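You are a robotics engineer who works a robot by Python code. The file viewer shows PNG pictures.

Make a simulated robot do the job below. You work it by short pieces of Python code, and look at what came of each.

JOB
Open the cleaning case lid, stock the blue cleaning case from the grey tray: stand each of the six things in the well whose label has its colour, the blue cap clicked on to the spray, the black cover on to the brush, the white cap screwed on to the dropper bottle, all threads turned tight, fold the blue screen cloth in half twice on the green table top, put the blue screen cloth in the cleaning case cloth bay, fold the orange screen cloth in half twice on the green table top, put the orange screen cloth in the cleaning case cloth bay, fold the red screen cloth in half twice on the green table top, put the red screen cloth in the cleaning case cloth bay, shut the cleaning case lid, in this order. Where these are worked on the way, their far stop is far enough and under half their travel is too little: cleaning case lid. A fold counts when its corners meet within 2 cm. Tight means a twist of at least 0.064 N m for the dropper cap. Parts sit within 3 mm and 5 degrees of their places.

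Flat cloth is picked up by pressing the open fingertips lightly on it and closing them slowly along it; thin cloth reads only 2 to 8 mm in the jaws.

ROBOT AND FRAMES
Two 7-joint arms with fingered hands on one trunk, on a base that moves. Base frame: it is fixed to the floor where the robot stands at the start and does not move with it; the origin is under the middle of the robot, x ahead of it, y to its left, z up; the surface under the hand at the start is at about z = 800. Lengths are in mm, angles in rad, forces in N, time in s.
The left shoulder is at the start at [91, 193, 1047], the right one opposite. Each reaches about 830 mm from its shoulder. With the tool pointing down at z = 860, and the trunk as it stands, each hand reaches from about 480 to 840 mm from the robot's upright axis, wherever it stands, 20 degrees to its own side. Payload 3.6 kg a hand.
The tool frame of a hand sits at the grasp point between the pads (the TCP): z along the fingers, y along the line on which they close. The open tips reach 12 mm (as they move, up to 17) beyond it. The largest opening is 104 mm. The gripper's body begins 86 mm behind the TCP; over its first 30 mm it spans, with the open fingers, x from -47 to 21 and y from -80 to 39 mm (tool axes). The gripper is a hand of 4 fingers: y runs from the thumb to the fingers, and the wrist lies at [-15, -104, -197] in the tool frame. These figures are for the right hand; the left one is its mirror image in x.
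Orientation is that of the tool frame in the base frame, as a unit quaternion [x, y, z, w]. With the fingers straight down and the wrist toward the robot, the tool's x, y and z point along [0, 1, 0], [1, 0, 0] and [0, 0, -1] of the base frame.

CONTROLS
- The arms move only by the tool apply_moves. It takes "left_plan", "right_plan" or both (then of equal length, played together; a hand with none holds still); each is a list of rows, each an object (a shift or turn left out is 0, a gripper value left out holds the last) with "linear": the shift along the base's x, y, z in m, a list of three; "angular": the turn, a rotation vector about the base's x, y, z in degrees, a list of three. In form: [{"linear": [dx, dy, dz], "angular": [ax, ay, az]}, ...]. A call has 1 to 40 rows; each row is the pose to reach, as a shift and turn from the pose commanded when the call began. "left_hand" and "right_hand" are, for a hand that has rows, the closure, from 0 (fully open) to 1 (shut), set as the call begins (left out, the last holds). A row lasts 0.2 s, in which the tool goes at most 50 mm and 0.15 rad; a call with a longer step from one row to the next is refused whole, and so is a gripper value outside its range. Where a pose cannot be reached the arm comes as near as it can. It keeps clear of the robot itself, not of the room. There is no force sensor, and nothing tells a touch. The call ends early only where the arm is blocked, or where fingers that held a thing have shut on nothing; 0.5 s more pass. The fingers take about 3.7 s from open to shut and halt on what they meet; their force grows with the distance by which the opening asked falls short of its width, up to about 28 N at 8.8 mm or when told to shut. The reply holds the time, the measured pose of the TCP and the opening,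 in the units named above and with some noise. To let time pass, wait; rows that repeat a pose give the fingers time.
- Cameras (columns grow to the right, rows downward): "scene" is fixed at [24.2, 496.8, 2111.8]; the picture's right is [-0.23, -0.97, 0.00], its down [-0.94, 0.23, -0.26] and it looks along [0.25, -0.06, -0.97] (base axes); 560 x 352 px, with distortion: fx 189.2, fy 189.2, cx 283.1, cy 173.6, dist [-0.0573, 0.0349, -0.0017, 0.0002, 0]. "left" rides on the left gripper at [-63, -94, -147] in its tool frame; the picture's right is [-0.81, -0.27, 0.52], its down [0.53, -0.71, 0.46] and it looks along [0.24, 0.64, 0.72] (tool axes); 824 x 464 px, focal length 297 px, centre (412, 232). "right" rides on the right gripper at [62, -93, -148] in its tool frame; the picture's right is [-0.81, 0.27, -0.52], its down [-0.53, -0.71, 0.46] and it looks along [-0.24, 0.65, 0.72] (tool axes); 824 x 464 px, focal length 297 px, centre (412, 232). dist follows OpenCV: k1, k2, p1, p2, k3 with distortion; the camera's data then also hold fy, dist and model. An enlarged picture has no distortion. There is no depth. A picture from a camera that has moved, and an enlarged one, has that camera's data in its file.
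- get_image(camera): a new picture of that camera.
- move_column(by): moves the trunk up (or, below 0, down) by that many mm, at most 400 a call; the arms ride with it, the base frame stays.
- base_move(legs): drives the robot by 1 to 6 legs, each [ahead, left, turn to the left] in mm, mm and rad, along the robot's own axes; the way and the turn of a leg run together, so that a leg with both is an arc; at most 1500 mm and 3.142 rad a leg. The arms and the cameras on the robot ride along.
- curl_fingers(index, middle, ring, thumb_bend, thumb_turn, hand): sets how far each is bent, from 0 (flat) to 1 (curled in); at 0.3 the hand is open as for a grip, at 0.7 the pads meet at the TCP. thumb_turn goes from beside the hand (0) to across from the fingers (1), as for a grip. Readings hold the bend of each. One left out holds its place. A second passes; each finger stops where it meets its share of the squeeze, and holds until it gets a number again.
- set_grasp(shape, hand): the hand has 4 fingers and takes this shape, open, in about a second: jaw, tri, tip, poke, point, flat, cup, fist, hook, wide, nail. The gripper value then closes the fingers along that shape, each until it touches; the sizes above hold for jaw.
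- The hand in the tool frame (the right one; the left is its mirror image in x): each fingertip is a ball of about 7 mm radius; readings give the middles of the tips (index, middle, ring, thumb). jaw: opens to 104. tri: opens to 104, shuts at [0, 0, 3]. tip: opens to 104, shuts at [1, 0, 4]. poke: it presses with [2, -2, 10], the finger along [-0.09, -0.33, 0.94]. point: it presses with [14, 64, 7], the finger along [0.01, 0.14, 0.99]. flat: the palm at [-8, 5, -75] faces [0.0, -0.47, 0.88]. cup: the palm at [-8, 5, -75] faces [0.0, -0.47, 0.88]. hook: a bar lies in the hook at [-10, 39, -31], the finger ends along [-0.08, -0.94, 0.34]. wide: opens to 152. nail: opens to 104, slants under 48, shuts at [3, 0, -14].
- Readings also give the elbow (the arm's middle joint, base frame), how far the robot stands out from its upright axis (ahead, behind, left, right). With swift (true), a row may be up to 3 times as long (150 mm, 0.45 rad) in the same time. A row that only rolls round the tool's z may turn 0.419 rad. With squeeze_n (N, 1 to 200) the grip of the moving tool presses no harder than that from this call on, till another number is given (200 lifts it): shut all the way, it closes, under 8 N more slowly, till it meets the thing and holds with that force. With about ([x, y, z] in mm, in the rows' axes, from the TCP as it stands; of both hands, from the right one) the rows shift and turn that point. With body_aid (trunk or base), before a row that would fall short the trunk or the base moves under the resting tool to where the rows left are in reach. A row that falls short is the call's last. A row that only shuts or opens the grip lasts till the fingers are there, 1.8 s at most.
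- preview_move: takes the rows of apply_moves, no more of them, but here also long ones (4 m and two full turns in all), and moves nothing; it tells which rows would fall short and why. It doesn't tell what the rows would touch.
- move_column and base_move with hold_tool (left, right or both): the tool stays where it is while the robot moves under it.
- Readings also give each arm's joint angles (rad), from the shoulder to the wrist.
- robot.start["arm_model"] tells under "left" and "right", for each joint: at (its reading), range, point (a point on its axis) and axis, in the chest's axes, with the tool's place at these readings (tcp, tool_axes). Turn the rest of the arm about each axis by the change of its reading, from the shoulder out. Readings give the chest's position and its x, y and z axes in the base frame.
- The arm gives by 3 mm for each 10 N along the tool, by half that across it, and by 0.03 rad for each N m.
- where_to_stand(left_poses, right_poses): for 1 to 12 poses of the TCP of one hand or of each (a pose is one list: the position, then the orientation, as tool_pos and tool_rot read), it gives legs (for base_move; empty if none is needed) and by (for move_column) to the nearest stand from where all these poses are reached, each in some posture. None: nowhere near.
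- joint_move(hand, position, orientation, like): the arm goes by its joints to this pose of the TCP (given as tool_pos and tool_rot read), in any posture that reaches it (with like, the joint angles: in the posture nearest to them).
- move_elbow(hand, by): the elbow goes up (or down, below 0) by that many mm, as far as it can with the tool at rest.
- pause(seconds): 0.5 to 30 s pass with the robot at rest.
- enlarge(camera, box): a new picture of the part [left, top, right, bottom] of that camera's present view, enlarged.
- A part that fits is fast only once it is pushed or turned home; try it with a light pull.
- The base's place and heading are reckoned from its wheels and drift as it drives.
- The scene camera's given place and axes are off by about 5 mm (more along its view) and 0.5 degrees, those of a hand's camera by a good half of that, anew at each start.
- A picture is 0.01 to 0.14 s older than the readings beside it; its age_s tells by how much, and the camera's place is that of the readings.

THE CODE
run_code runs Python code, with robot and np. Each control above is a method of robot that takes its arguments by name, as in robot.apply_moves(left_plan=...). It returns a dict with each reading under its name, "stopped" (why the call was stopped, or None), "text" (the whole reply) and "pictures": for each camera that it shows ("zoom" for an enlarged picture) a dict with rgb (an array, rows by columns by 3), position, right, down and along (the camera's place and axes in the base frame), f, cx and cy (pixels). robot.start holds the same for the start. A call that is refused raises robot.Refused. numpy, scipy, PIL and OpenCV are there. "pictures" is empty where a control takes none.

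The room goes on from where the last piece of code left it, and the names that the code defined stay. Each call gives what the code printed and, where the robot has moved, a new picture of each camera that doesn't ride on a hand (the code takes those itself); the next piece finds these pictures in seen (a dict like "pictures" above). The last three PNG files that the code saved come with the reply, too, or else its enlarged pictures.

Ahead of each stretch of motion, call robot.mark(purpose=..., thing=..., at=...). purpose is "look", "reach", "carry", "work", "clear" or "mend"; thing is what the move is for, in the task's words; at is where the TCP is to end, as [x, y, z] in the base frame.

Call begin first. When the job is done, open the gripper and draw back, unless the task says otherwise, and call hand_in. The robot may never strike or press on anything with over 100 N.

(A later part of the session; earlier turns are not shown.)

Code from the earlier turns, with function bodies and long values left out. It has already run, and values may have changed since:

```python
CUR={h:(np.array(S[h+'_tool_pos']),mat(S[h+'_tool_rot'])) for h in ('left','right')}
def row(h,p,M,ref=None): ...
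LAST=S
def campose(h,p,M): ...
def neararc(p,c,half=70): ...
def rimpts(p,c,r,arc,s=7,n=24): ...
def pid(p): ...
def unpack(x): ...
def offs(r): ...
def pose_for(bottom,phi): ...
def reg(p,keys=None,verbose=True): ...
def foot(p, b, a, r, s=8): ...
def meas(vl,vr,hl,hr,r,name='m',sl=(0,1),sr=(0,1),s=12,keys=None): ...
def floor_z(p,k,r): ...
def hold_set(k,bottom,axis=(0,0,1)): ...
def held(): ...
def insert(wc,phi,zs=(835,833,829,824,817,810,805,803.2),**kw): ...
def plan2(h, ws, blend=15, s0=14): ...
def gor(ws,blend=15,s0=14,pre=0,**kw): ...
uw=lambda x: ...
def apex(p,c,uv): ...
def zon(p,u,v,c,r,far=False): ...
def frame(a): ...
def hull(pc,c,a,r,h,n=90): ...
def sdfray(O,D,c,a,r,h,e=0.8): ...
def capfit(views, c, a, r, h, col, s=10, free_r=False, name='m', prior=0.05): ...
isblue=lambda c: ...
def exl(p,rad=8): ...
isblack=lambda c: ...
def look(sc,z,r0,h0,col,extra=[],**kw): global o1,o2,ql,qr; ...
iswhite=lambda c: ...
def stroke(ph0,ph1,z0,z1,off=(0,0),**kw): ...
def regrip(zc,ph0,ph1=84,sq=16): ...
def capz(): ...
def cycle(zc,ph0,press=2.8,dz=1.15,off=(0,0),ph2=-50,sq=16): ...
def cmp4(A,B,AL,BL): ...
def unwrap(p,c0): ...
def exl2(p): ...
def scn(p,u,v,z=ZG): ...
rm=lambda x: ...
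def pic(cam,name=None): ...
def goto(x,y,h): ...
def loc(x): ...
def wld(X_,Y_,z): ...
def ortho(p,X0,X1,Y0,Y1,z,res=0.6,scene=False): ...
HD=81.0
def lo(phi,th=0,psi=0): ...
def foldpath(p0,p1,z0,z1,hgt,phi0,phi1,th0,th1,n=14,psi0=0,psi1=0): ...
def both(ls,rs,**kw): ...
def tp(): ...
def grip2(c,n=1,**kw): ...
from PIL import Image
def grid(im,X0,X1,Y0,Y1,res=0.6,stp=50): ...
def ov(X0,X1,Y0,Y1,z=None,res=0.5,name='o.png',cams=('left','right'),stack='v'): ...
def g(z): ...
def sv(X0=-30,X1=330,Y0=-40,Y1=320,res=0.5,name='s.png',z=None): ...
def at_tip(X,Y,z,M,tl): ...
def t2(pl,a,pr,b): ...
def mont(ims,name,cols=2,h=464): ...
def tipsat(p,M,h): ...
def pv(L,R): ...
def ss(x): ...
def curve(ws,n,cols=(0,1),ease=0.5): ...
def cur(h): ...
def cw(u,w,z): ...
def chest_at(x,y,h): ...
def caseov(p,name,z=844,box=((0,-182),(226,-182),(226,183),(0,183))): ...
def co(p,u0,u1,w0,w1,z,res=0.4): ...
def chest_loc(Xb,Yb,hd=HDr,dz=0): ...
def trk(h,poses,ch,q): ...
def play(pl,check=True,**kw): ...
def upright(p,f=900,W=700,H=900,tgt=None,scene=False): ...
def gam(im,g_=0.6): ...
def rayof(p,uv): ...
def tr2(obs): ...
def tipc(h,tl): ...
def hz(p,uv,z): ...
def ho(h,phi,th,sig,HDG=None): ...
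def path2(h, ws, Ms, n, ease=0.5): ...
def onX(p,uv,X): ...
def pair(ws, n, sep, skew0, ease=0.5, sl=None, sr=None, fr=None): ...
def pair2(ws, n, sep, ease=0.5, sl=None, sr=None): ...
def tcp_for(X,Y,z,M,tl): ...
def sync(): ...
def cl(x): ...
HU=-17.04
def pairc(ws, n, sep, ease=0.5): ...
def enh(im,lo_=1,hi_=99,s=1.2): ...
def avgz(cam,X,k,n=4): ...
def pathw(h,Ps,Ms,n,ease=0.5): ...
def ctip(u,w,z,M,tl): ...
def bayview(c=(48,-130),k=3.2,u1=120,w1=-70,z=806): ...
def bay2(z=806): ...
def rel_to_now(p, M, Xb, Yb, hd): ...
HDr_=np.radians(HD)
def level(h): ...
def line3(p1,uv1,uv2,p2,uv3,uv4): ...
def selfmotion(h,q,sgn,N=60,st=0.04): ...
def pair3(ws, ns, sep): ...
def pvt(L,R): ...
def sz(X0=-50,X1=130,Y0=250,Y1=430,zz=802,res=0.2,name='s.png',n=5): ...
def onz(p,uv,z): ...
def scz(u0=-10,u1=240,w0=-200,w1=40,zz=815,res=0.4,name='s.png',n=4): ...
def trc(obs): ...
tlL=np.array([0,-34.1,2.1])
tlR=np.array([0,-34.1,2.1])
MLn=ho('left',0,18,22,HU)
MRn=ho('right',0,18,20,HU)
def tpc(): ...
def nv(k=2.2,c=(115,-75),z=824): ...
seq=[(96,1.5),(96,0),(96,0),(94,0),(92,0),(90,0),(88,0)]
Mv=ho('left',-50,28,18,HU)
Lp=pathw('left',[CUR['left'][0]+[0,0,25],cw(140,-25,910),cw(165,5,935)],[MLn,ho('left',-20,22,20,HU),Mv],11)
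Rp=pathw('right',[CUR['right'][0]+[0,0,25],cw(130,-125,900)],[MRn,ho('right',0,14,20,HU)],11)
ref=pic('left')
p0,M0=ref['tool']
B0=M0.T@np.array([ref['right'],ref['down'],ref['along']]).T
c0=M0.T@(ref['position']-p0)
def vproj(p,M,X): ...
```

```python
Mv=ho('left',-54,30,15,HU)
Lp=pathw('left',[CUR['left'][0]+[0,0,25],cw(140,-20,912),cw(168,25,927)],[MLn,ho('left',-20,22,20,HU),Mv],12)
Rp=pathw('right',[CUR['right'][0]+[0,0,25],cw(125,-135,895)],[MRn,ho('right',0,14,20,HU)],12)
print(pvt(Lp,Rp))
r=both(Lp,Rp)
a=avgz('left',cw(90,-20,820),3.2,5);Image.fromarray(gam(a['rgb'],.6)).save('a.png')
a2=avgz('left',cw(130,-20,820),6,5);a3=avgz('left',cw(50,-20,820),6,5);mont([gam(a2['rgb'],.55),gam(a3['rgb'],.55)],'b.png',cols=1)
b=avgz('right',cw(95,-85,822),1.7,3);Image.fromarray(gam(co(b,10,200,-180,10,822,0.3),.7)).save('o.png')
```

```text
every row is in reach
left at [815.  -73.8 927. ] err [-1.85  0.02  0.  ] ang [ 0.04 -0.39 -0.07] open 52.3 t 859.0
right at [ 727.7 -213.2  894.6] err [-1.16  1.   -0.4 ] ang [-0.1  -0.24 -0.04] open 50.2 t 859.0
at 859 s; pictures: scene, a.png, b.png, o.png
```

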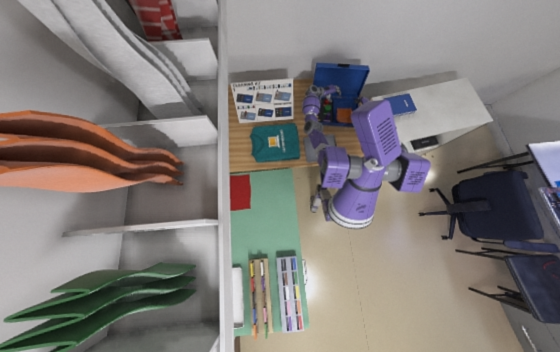

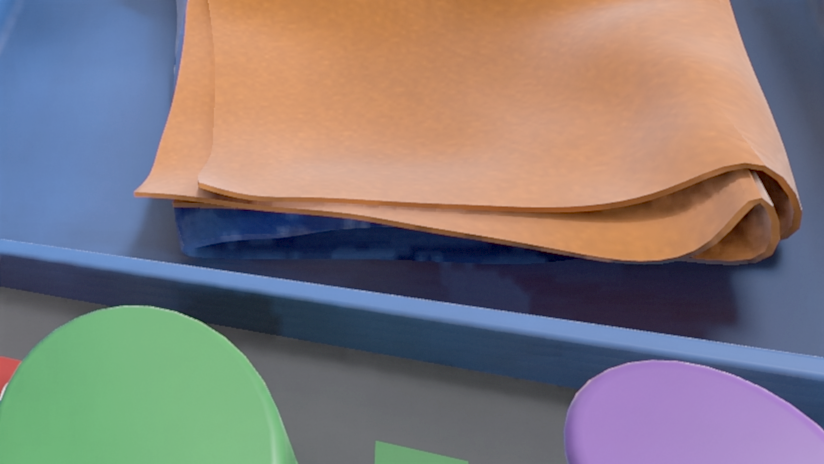

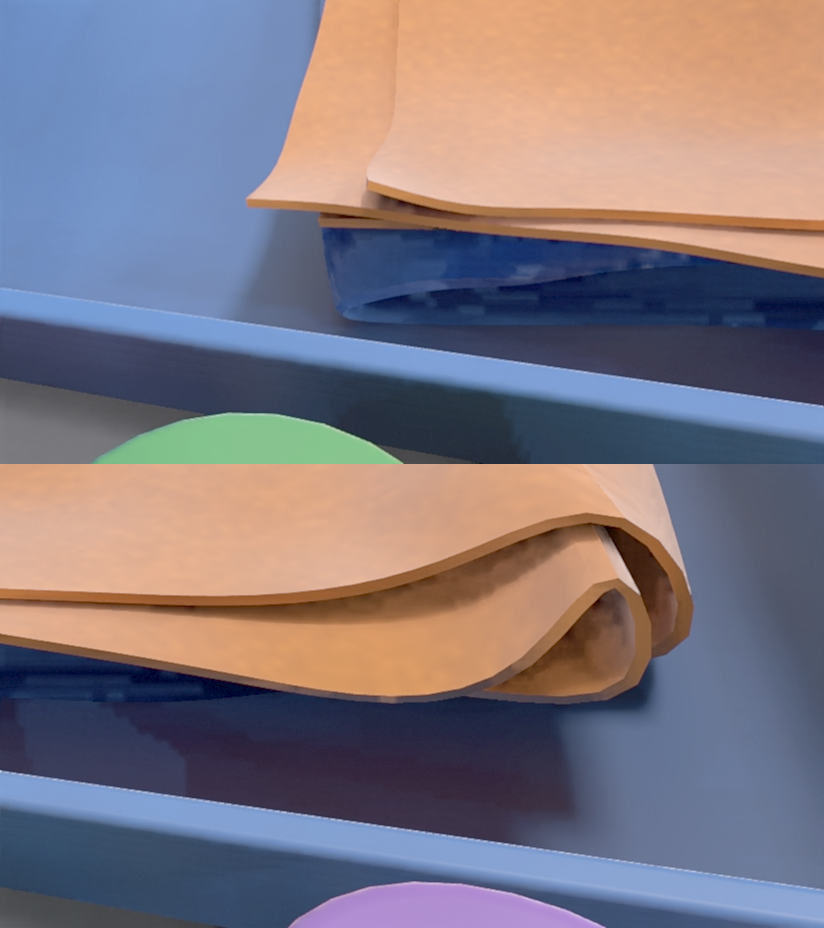

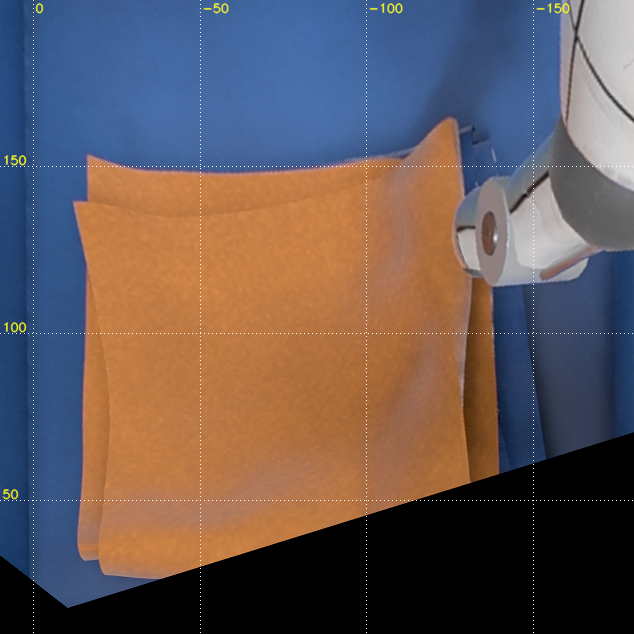

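```python
print([onz(a2,uv,z) for uv,z in [((247,200),824),((367,183),827),((318,215),821),((320,225),819.5)]])
print(LAST['stands out'])
robot.mark(purpose='clear',thing='orange screen cloth',at=[float(v) for v in cw(20,-40,950)])
Lp=pathw('left',[cw(110,15,940),cw(50,0,945)],[ho('left',-35,28,15,HU),ho('left',-20,25,12,HU)],8)
Rp=pathw('right',[cw(95,-155,897),cw(55,-175,900)],[ho('right',5,24,18,HU),ho('right',12,33,15,HU)],8)
print(pvt(Lp,Rp))
p,M=Rp[-1];print(cl(p+M@np.array([62,-93,-148])),cl(p+M@np.array([-15,-104,-197])),(p+M@np.array([-15,-104,-197])))
r=both(Lp,Rp)
b=avgz('right',cw(45,-140,812),5,5);a=avgz('right',cw(45,-90,812),2.2,3);mont([gam(a['rgb'],.55),gam(b['rgb'],.5)],'a.png',cols=1)
```

```text
[array([151.6, -19.5, 824. ]), array([135.1, -21.8, 827. ]), array([143. , -20.7, 821. ]), array([143.1, -20.4, 819.5])]
[740.0, 260.0, 370.0, 380.0]
every row is in reach
[-110.49 -188.1   982.7 ] [-116.01 -278.28  999.69] [ 456.44 -280.58  999.69]
left at [695.1 -63.4 944.5] err [-1.61 -0.25 -0.5 ] ang [-0.07 -0.09 -0.05] open 52.3 t 861.2
right at [ 649.  -230.9  899.6] err [-1.21  1.03 -0.4 ] ang [ 0.36 -0.22  0.14] open 50.2 t 861.2
at 861 s; pictures: scene, a.png
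```

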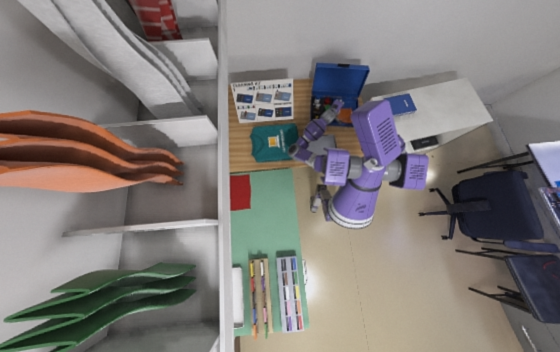

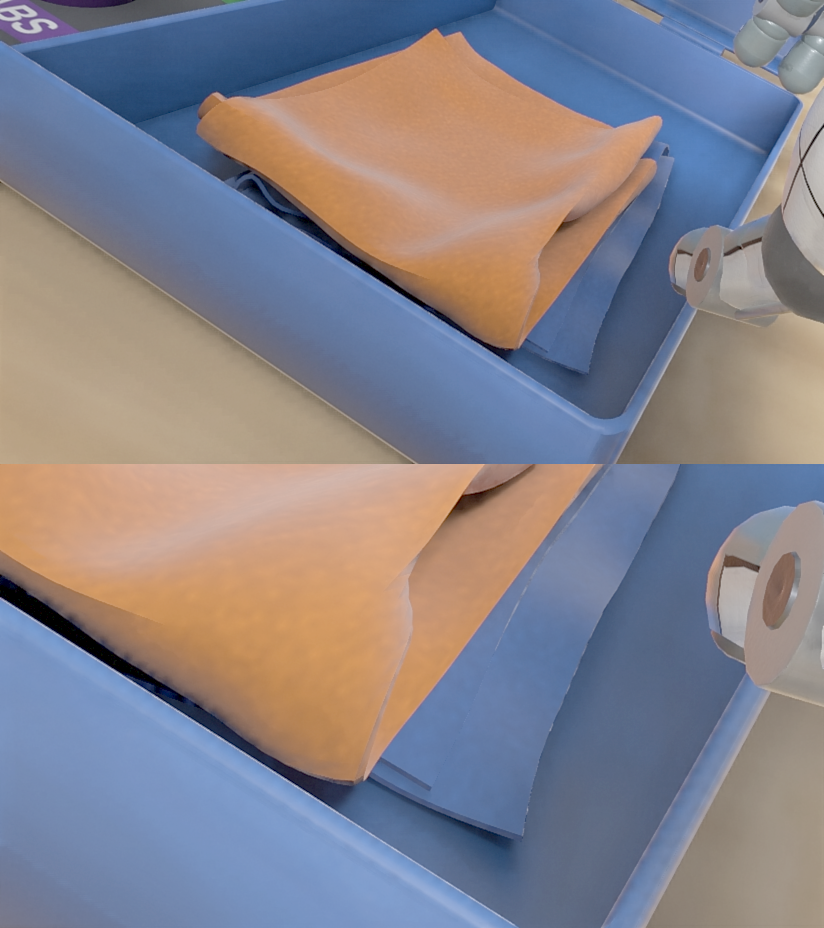

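```python
print(onz(b,(431,785-464),809),onz(b,(521,835-464),806))
robot.mark(purpose='reach',thing='red screen cloth',at=[float(v) for v in wld(380,40,825)])
Rp=pathw('right',[cw(30,-200,950)],[ho('right',5,25,12,HU)],4)
Lp=pathw('left',[cw(30,-30,950)],[ho('left',-20,25,12,HU)],4)
r=both(Lp,Rp)
print(HD,HDr_)
SYNCREF={h:pic(h) for h in ('left','right')}
r=goto(*wld(-355,310,0)[:2],np.radians(HD))
sync();print(cur('left'),cur('right'),loc(np.r_[LAST['robot x, y, heading'][:2],0]))
P=ov(-40,620,-60,420,799,0.8,stack='h')
pl=P['left'];pr=P['right'];mont([pl['rgb'],pr['rgb']],'a.png',cols=1)
```

```text
[  44.  -147.8  809. ] [  47.6 -161.2  806. ]
left at [667.2 -85.9 950.1] err [-1.59  0.07  0.1 ] ang [ 0.06 -0.05 -0.1 ] open 52.3 t 862.5
right at [ 618.4 -247.9  949.4] err [-0.58  0.61 -0.6 ] ang [ 0.27 -0.1  -0.01] open 50.2 t 862.5
81.0 1.413716694115407
base [29.5, 49.3, 1.386] None [39.7, 94.8, 1202.0] [0.1674, 0.883, -0.4385] t 867.0
left moved since [ 0.2 -0.6 -0. ]
right moved since [-0.5 -0.2 -0.1]
[193.76 344.22 949.68] [189.97 176.27 949.29] [-350.9   312.45]
at 867 s; pictures: scene, o.png, a.png
```

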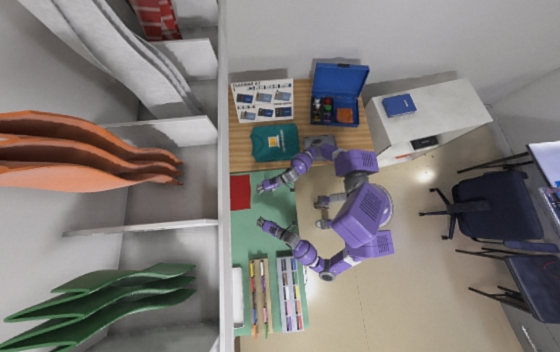

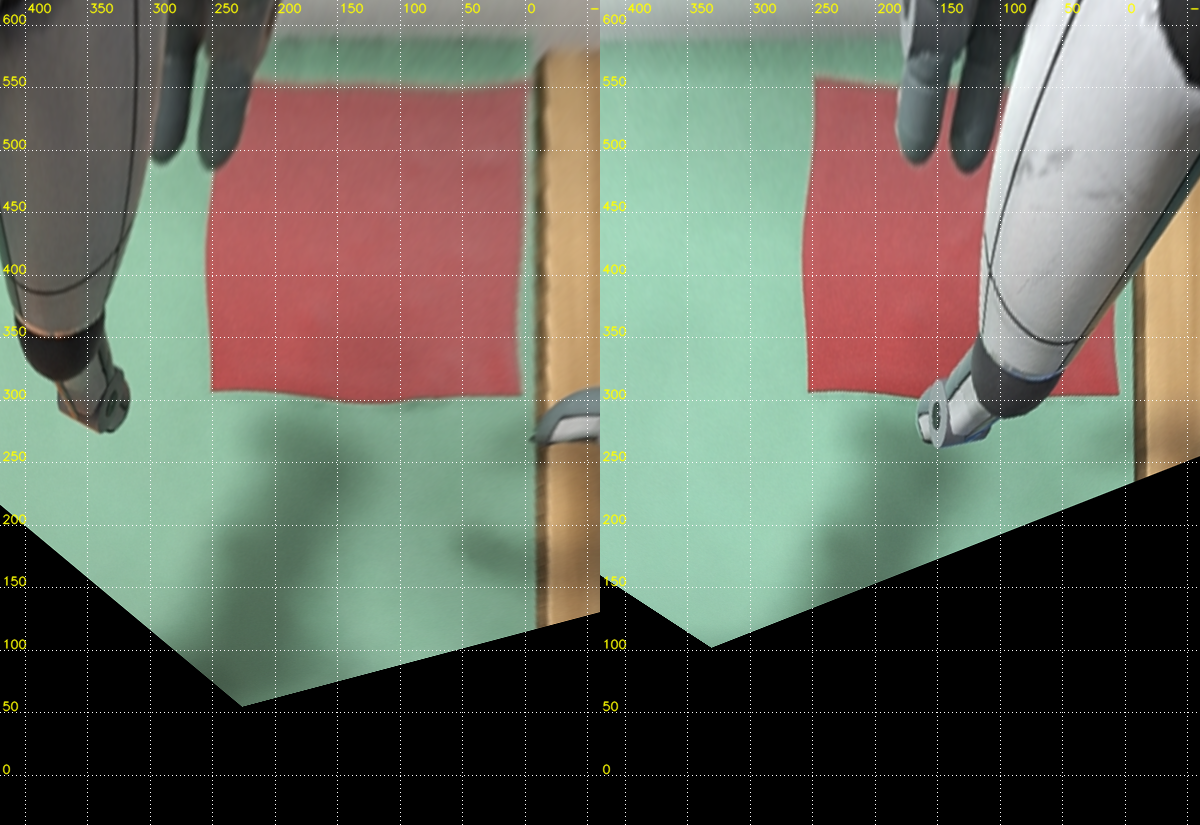

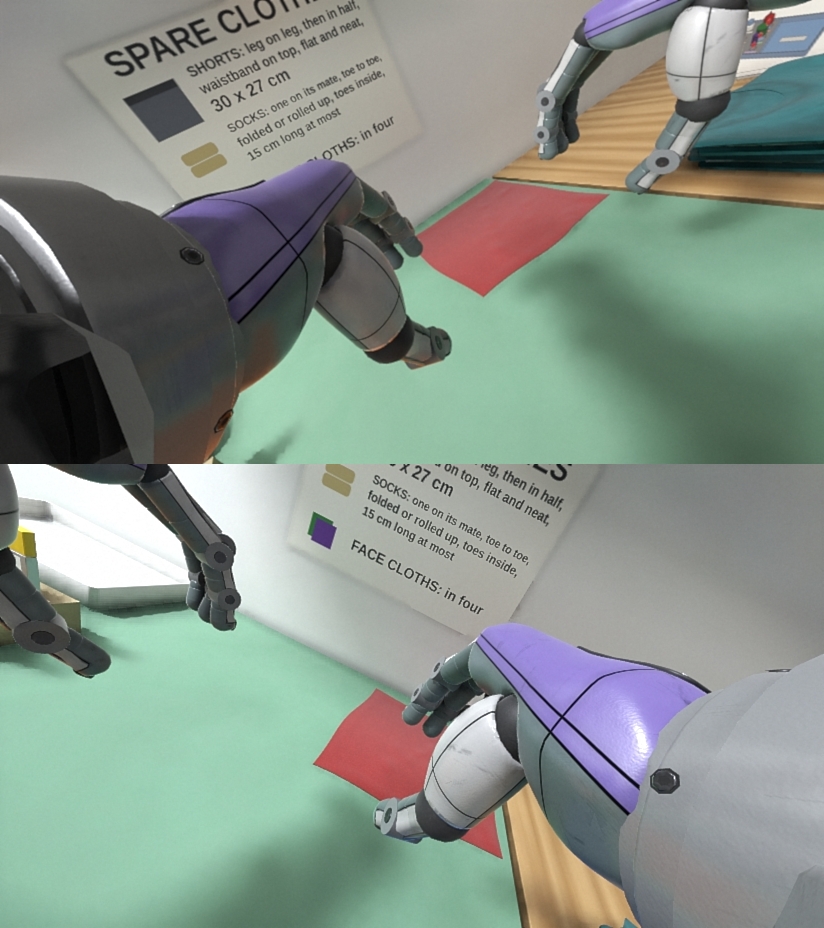

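```python
tlL=np.array(LAST['left_fingertips'][3]);tlR=np.array(LAST['right_fingertips'][3]);print(tlL,tlR)
def dragpair(ws,n,zt,a0,b0,oL,oR):
    # ws: offsets (dX,dY); oL,oR: start and end (phi,th,sig)
    Wc=curve([[x,y,0] for x,y in ws],n,cols=(0,1,2),ease=0.5)
    d=np.cumsum(np.linalg.norm(np.diff(np.vstack([[0,0,0],Wc]),axis=0),axis=1));d/=d[-1]
    L=[];R=[]
    for (dx,dy,_),s in zip(Wc,d):
        o=np.array(oL[0])*(1-s)+np.array(oL[1])*s;L.append(at_tip(a0[0]+dx,a0[1]+dy,zt,ho('left',*o),tlL))
        o=np.array(oR[0])*(1-s)+np.array(oR[1])*s;R.append(at_tip(b0[0]+dx,b0[1]+dy,zt,ho('right',*o),tlR))
    return L,R
oL=[(-22,23,8),(-62,13,4)];oR=[(-5,21,8),(55,13,4)]
a0=(343,222);b0=(340,36)
qL=at_tip(*a0,822,ho('left',*oL[0]),tlL);qR=at_tip(*b0,822,ho('right',*oR[0]),tlR)
Lp=pathw('left',[wld(320,250,895),qL[0]],[ho('left',-22,24,10),qL[1]],10)
Rp=pathw('right',[wld(320,75,895),qR[0]],[ho('right',-2,23,10),qR[1]],10)
LD,RD=dragpair([(0,0),(-70,70),(-160,165),(-225,195),(-297,197)],22,806.3,a0,b0,oL,oR)
print(pvt(Lp+LD,Rp+RD))
```

```text
[ -0.8 -34.1   2.6] [ -0.3 -33.6   3.5]
every row is in reach
at 867 s; pictures: scene
```

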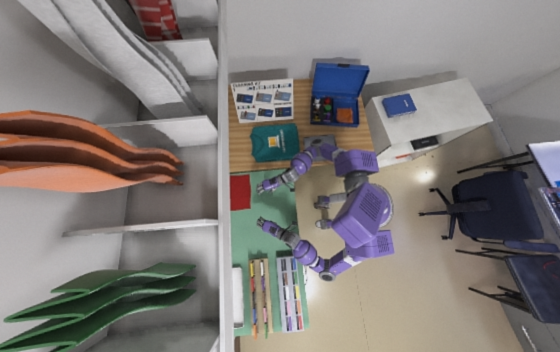

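```python
zs_=[814,809,806.8,806.3]
r=both(Lp+[at_tip(*a0,z,qL[1],tlL) for z in zs_],Rp+[at_tip(*b0,z,qR[1],tlR) for z in zs_]);tp()
robot.mark(purpose='work',thing='red screen cloth',at=[float(v) for v in LD[-1][0]])
r=both(LD[:6],RD[:6]);tp()
P=ov(150,620,-60,420,799,0.8,stack='h');mont([P['left']['rgb'],P['right']['rgb']],'a.png',cols=1)
```

```text
left at [241.1 747.3 826.1] err [-0.97  0.12  4.21] ang [ 0.06 -0.1  -0.17] open 52.0 t 870.1
right at [417.7 717.  824.1] err [-0.4  -0.62  2.48] ang [ 0.15 -0.05  0.21] open 49.9 t 870.1
left [[398.5, 194.9, 836.2], [405.9, 210.3, 833.9], [343.0, 223.0, 810.5]]
right [[401.2, 37.9, 832.8], [400.4, 20.4, 830.9], [340.1, 36.5, 809.4]]
left at [179.4 695.3 824.2] err [1.59 0.45 3.51] ang [ 0.08 -0.19 -0.04] open 52.3 t 871.8
right at [342.9 668.9 823. ] err [ 0.63 -0.02  2.34] ang [ 0.06 -0.16 -0.03] open 51.5 t 871.8
left [[334.8, 243.6, 833.0], [344.3, 257.7, 830.9], [285.1, 280.7, 810.3]]
right [[340.4, 111.5, 830.5], [343.6, 94.2, 828.9], [279.7, 95.6, 809.1]]
at 872 s; pictures: scene, o.png, a.png
```

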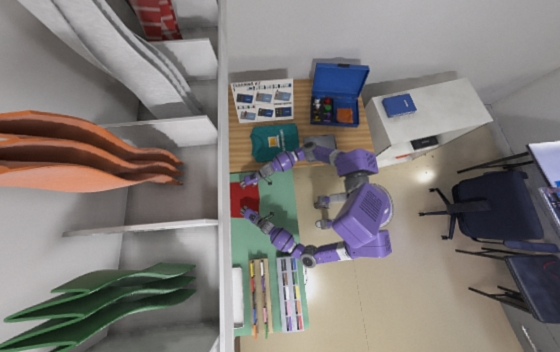

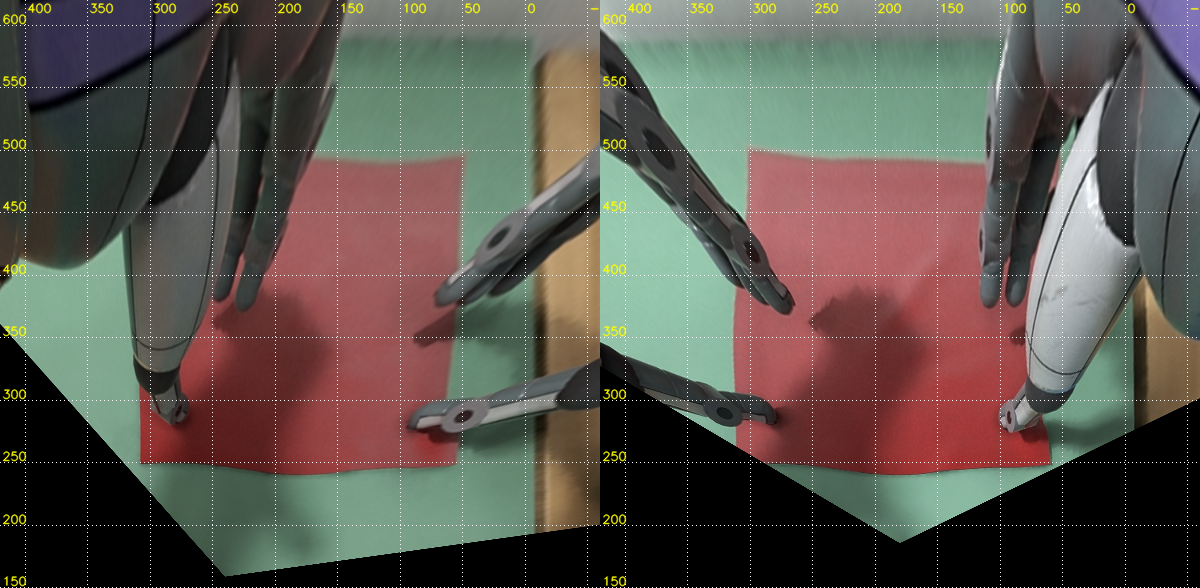

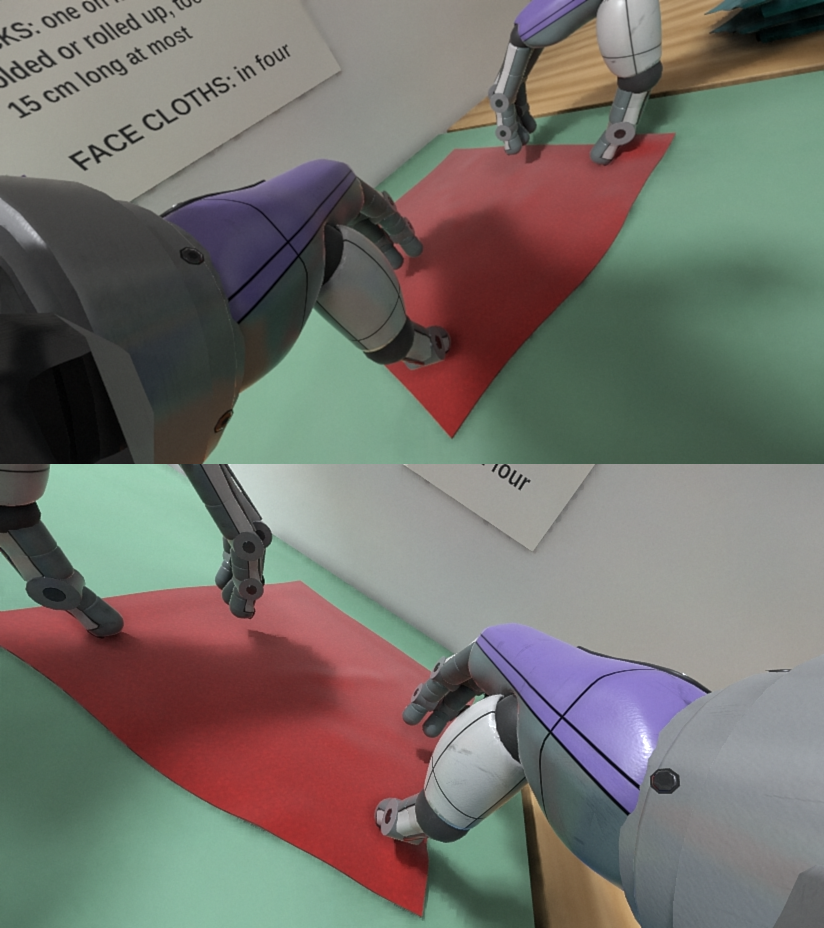

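```python
dz=np.linspace(1.5,0.3,len(LD)-6)
r=both([(p+[0,0,d],M) for (p,M),d in zip(LD[6:],dz)],[(p+[0,0,d*0.6],M) for (p,M),d in zip(RD[6:],dz)]);tp()
print(LAST['left_joint angles'],LAST['right_joint angles'])
P=ov(-40,300,150,500,799,0.6,stack='h');mont([P['left']['rgb'],P['right']['rgb']],'a.png',cols=1);_=sv(-40,300,150,500,0.6)
```

```text
left at [ 16.7 473.2 820.1] err [-0.21  3.66  3.36] ang [ 0.19 -0.14 -0.  ] open 52.5 t 875.5
right at [146.4 449.3 820. ] err [-0.18  1.23  2.54] ang [0.02 0.1  0.17] open 51.7 t 875.5
left [[75.9, 359.5, 824.1], [91.2, 367.2, 822.9], [51.1, 419.6, 809.8]]
right [[75.4, 290.0, 823.7], [89.9, 280.1, 823.0], [44.8, 232.0, 809.1]]
[1.164, 1.049, -1.251, 2.026, 1.251, -0.497, -0.232] [1.012, 0.866, -1.077, 2.058, 0.916, -0.672, 0.044]
at 875 s; pictures: scene, o.png, a.png, s.png
```

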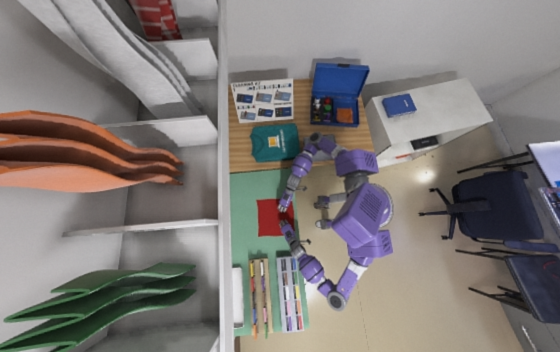

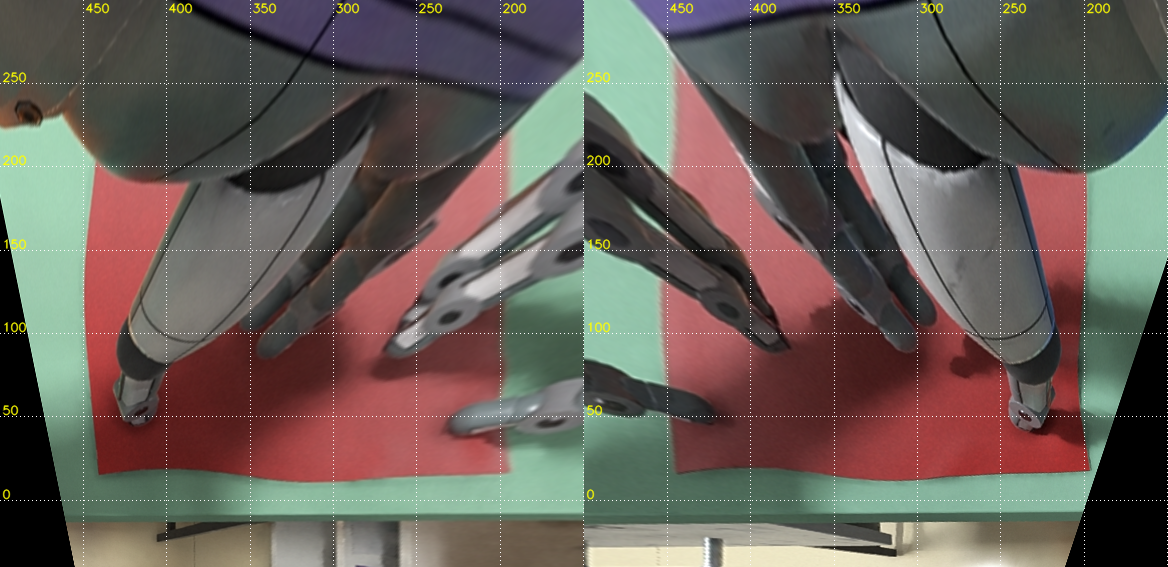

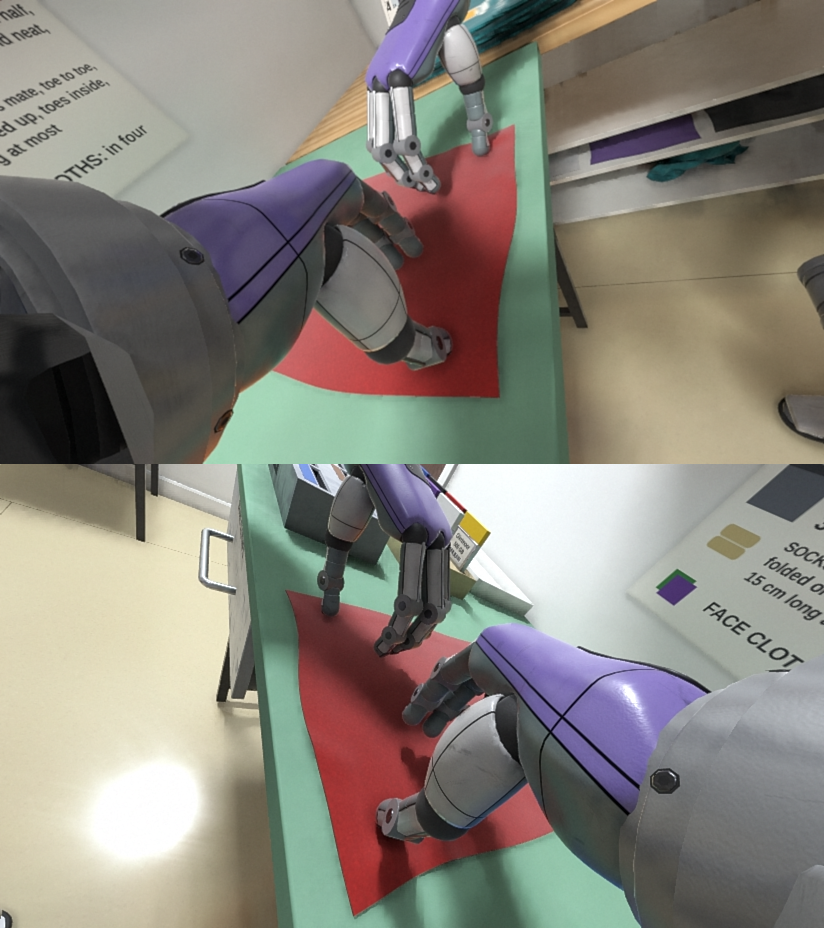

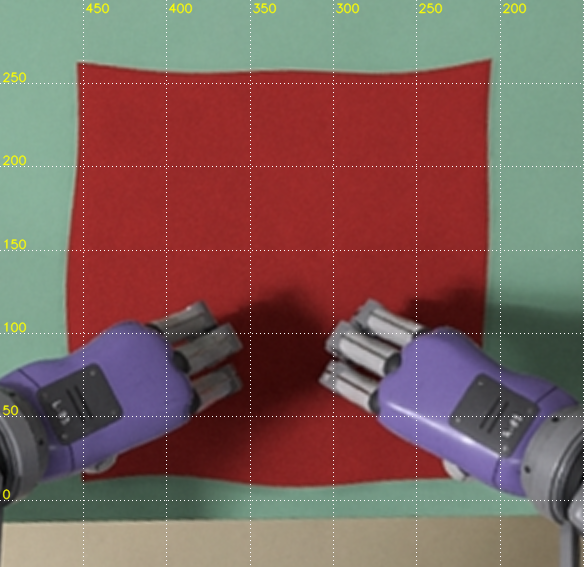

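```python
ML=lo(-90,0.8);MR=lo(88,1)
cL=cur('left');cR=cur('right')
Lp=path2('left',[cL+[0,0,18],[50,365,850],[34,319.3,825]],[CUR['left'][1],lo(-75,7),ML],13)
Rp=path2('right',[cR+[2,0,18],[150,280,855],[238,320.5,825]],[CUR['right'][1],lo(72,7),MR],13)
print(pvt(Lp,Rp))
robot.mark(purpose='reach',thing='red screen cloth',at=[float(v) for v in wld(34,319.3,809.6)])
r=both(Lp,Rp,left_hand=0.62,right_hand=0.62);tp();print(LAST['left_fingertips'],LAST['right_fingertips'],LAST['left_joint angles'],LAST['right_joint angles'])
P=ov(-40,300,150,500,799.5,0.6,stack='h');_=sv(-40,300,150,500,0.6)
```

```text
every row is in reach
left at [ 81.9 431.4 825.5] err [-1.05  0.87  0.5 ] ang [ 0.14 -0.1   0.08] open 39.5 t 878.5
right at [113.4 631.9 825.3] err [-0.28 -0.31  0.3 ] ang [0.24 0.12 0.13] open 39.3 t 878.5
left [[29.1, 293.7, 821.7], [45.5, 292.9, 822.7], [34.7, 348.3, 822.4]]
right [[232.9, 348.0, 821.9], [249.6, 347.6, 822.3], [237.1, 292.7, 821.4]]
[[-5.6, 26.7, 4.2], [10.8, 27.5, 3.3], [26.6, 26.7, 1.2], [0.0, -27.9, 2.7]] [[5.7, 27.0, 3.9], [-11.0, 27.2, 3.6], [-26.7, 28.0, 0.1], [-0.3, -28.1, 3.3]] [1.386, 0.754, -1.374, 1.976, 1.321, -0.904, -0.45] [1.559, 0.155, -1.15, 0.798, 1.613, -1.148, -1.159]
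at 879 s; pictures: scene, o.png, s.png
```

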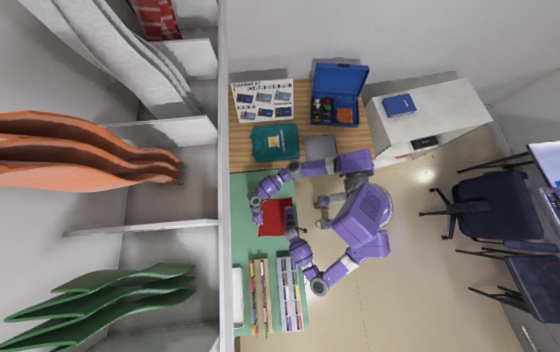

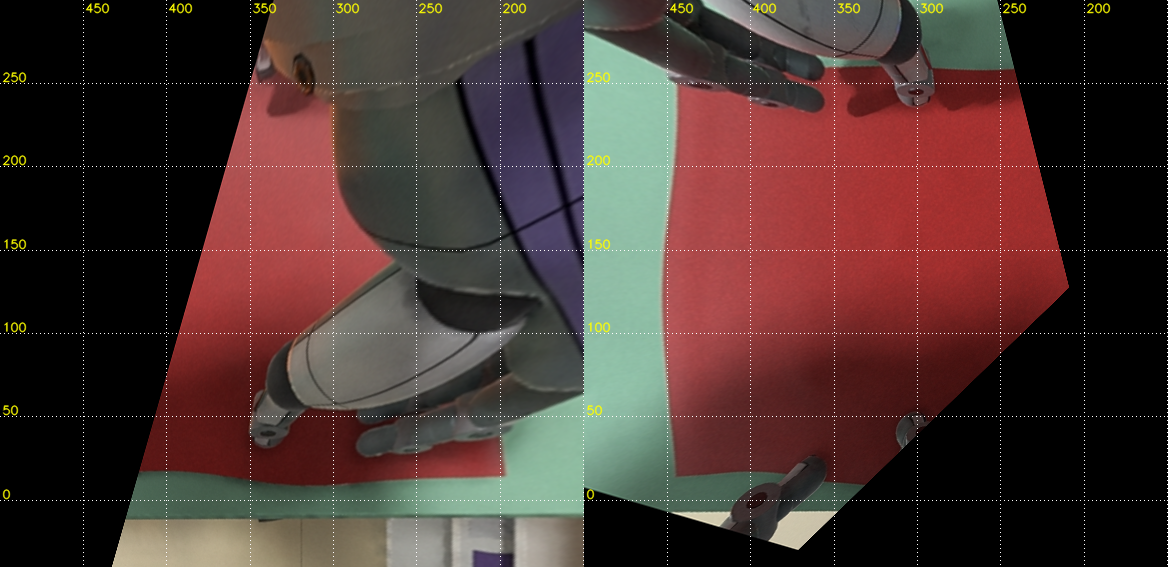

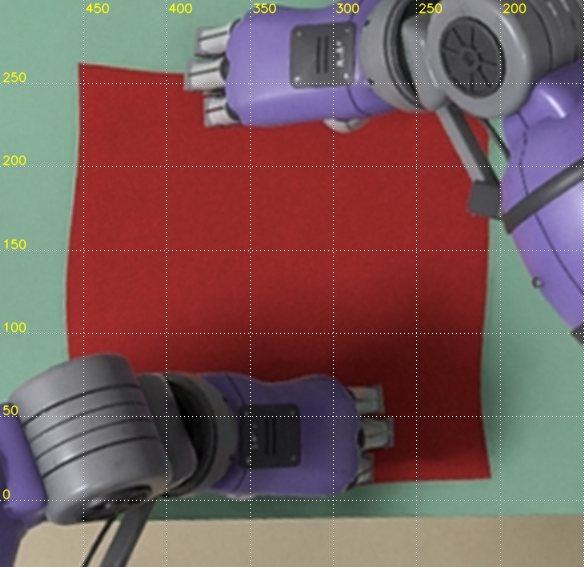

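```python
robot.mark(purpose='work',thing='red screen cloth',at=[float(v) for v in wld(34,319,809.6)])
zs_=[818,813,810.5,809.6]
r=both([(wld(34,318.5,z),ML) for z in zs_],[(wld(238,320.5,z),MR) for z in zs_]);tp()
r=grip2(0.76,3,squeeze_n=13);tp()
P=ov(-40,300,150,500,799.5,0.6,stack='h');_=sv(-40,300,150,500,0.6)
mont([P['left']['rgb'],P['right']['rgb']],'a.png',cols=1)
```

```text
left at [ 83.4 431.  813.2] err [-0.34  0.59  3.6 ] ang [ 0.22 -0.03  0.08] open 40.0 t 879.6
right at [113.3 631.9 812.9] err [-0.38 -0.31  3.3 ] ang [ 0.37 -0.22 -0.04] open 39.8 t 879.6
left [[29.0, 292.2, 809.3], [45.4, 291.4, 810.3], [34.5, 346.8, 810.1]]
right [[232.9, 348.1, 809.4], [249.6, 347.7, 809.8], [237.0, 292.8, 809.2]]
left open 17.9 err [0.16 0.39 1.9 ] [[-6.8, 10.4, 2.4], [10.9, 16.1, 2.3], [27.8, 9.9, 0.8], [0.5, -12.0, 0.6]]
right open 17.7 err [-1.38 -0.01  1.9 ] [[5.9, 11.5, 3.3], [-10.6, 14.9, 2.6], [-26.7, 9.3, 0.0], [1.6, -12.8, 0.6]]
t 881.5 None
left [[27.6, 307.9, 809.3], [45.3, 302.3, 809.6], [34.9, 330.4, 810.7]]
right [[232.3, 333.6, 808.4], [248.9, 336.5, 809.3], [235.8, 309.1, 810.6]]
at 882 s; pictures: scene, o.png, s.png, a.png
```

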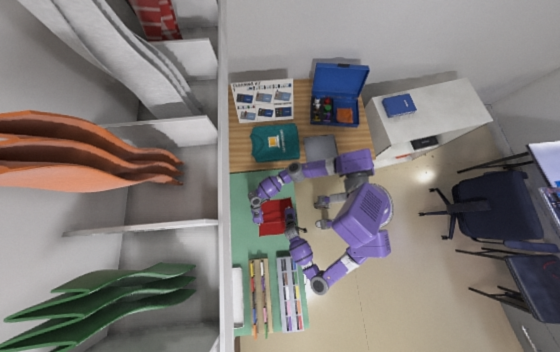

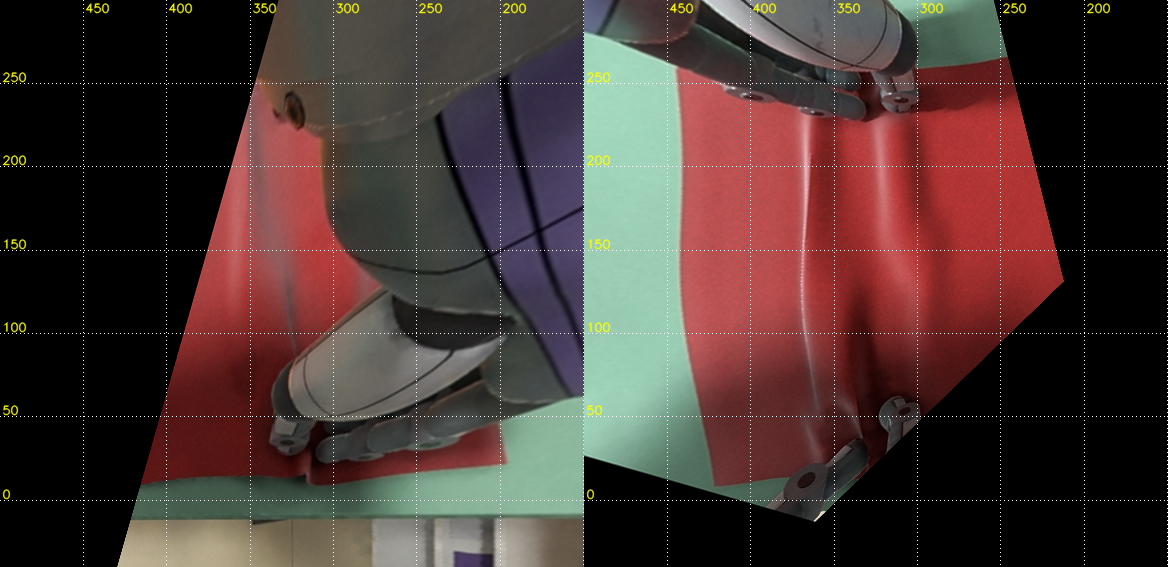

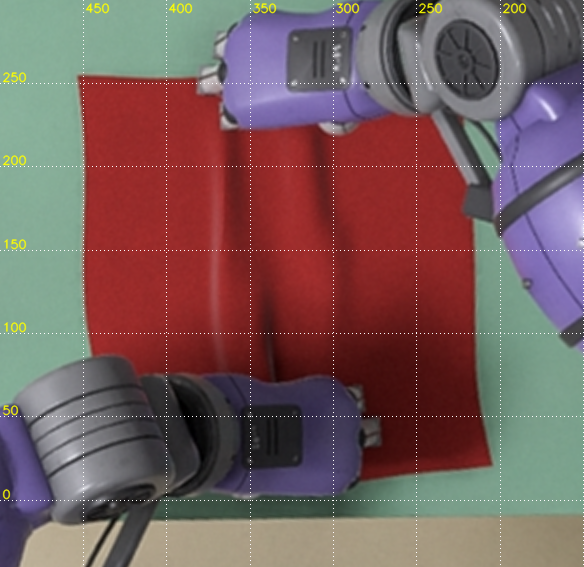

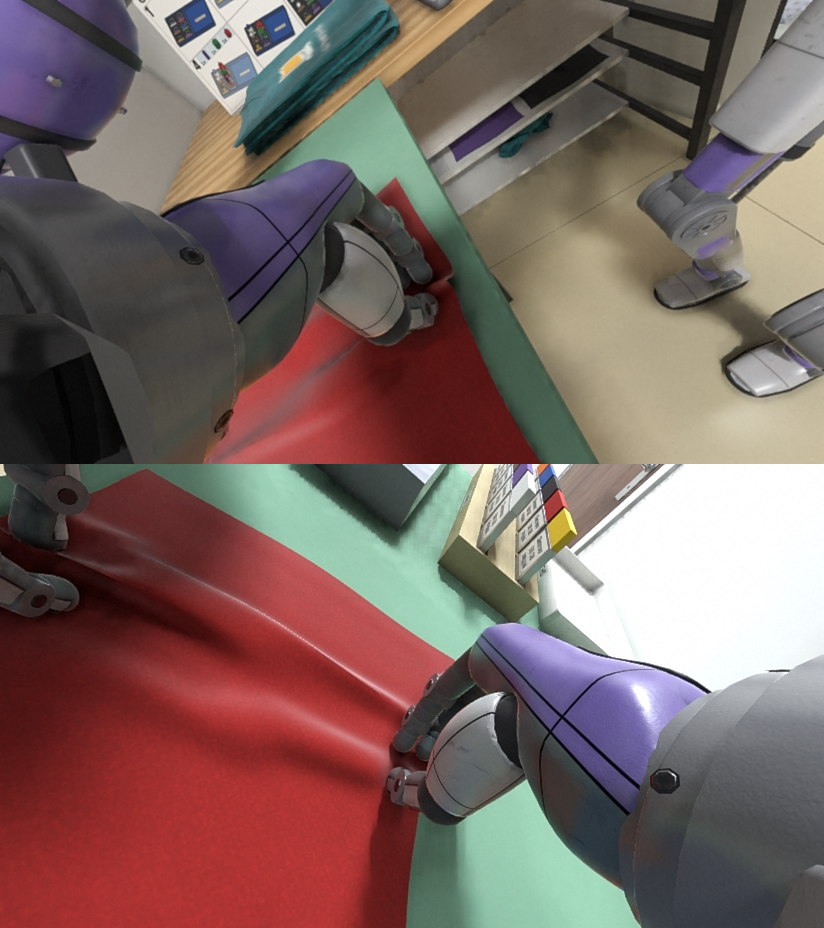

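```python
robot.mark(purpose='mend',thing='red screen cloth',at=[float(v) for v in wld(34,318.5,809.6)])
r=grip2(0.62,4,squeeze_n=13);tp()
P=ov(-40,300,150,500,799.5,0.6,stack='h');_=sv(-40,300,150,500,0.6)
```

```text
left open 32.0 err [0.26 0.09 2.5 ] [[-5.6, 25.6, 3.6], [10.9, 22.8, 4.9], [26.6, 20.5, 0.8], [-0.9, -16.3, 2.2]]
right open 35.9 err [-1.08  0.09  3.1 ] [[6.6, 27.3, 3.4], [-11.0, 25.7, 4.1], [-27.1, 26.6, -0.3], [0.9, -23.8, 2.7]]
t 883.9 None
left [[28.6, 292.6, 809.0], [45.1, 295.4, 807.8], [33.2, 334.5, 809.5]]
right [[232.2, 349.1, 809.7], [249.8, 347.0, 809.1], [236.3, 297.9, 809.6]]
at 884 s; pictures: scene, o.png, s.png
```

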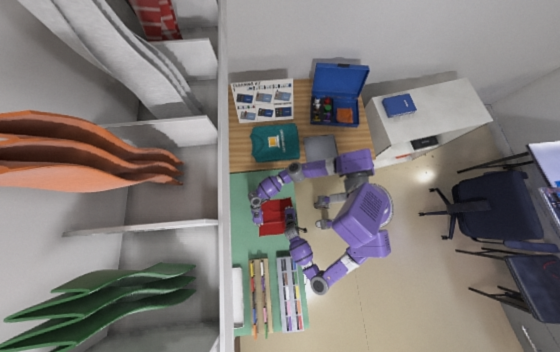

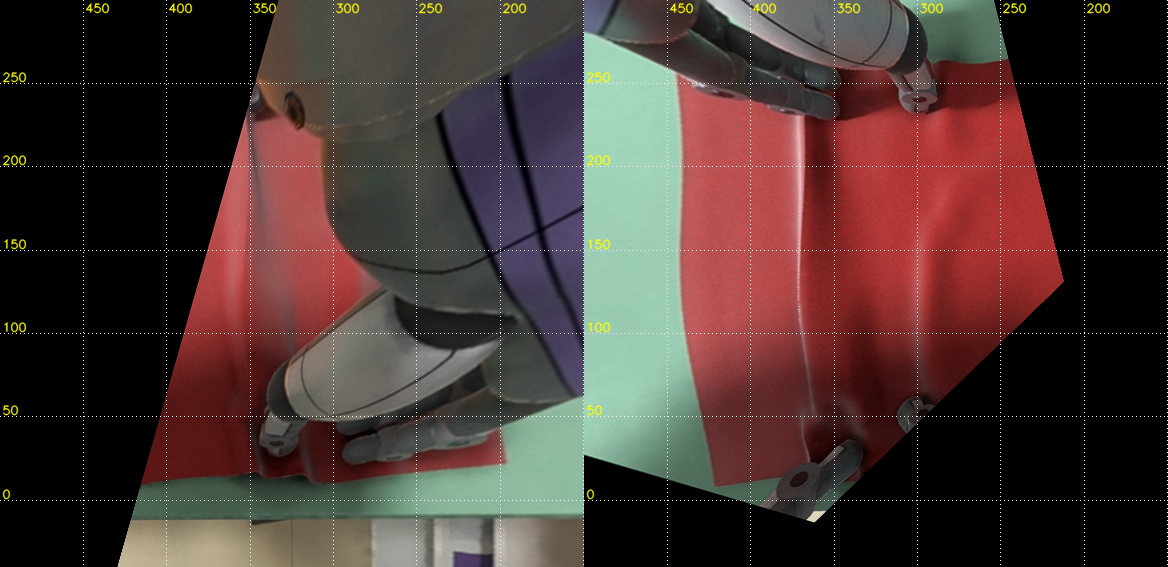

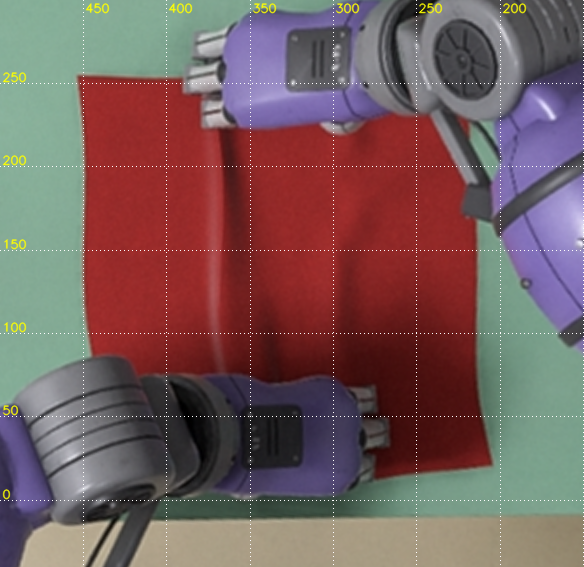

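```python
robot.mark(purpose='work',thing='red screen cloth',at=[float(v) for v in wld(34,300,809.6)])
s=np.r_[np.linspace(0,1,8)[1:],np.ones(5)]
r=both([(wld(34,318.5-18.5*k,809.8),ML) for k in s],[(wld(238,320.5+20*k,809.8),MR) for k in s],left_hand=1.0,right_hand=1.0,squeeze_n=13);tp()
print(LAST['left_fingertips'],LAST['right_fingertips'],LAST['left_opening'],LAST['right_opening'])
P=ov(-40,300,150,500,799.5,0.6,stack='h');_=sv(-40,300,150,500,0.6)
a=avgz('left',wld(30,300,810),4,2);b=avgz('right',wld(238,340,810),4,2);mont([gam(a['rgb'],.7),gam(b['rgb'],.7)],'a.png',cols=1)
```

```text
left at [101.5 428.6 811. ] err [-0.51  1.09  1.2 ] ang [ 0.21 -0.19  0.24] open 4.9 t 887.2
right at [ 95.1 635.5 812.1] err [1.18 0.16 2.3 ] ang [ 0.37 -0.22 -0.13] open 0.0 t 887.2
left [[29.1, 291.0, 810.0], [47.3, 294.7, 808.7], [35.5, 300.8, 810.7]]
right [[231.4, 336.7, 809.6], [249.7, 335.3, 810.0], [236.0, 322.5, 810.0]]
[[-5.9, 9.6, 1.1], [12.3, 6.0, 2.5], [27.1, 5.9, 0.8], [0.5, -0.1, 0.3]] [[6.9, -3.0, 2.4], [-11.5, -3.7, 2.1], [-28.0, 0.5, -0.5], [1.7, -17.0, 1.8]] 4.9 0.0
at 888 s; pictures: scene, o.png, s.png, a.png
```

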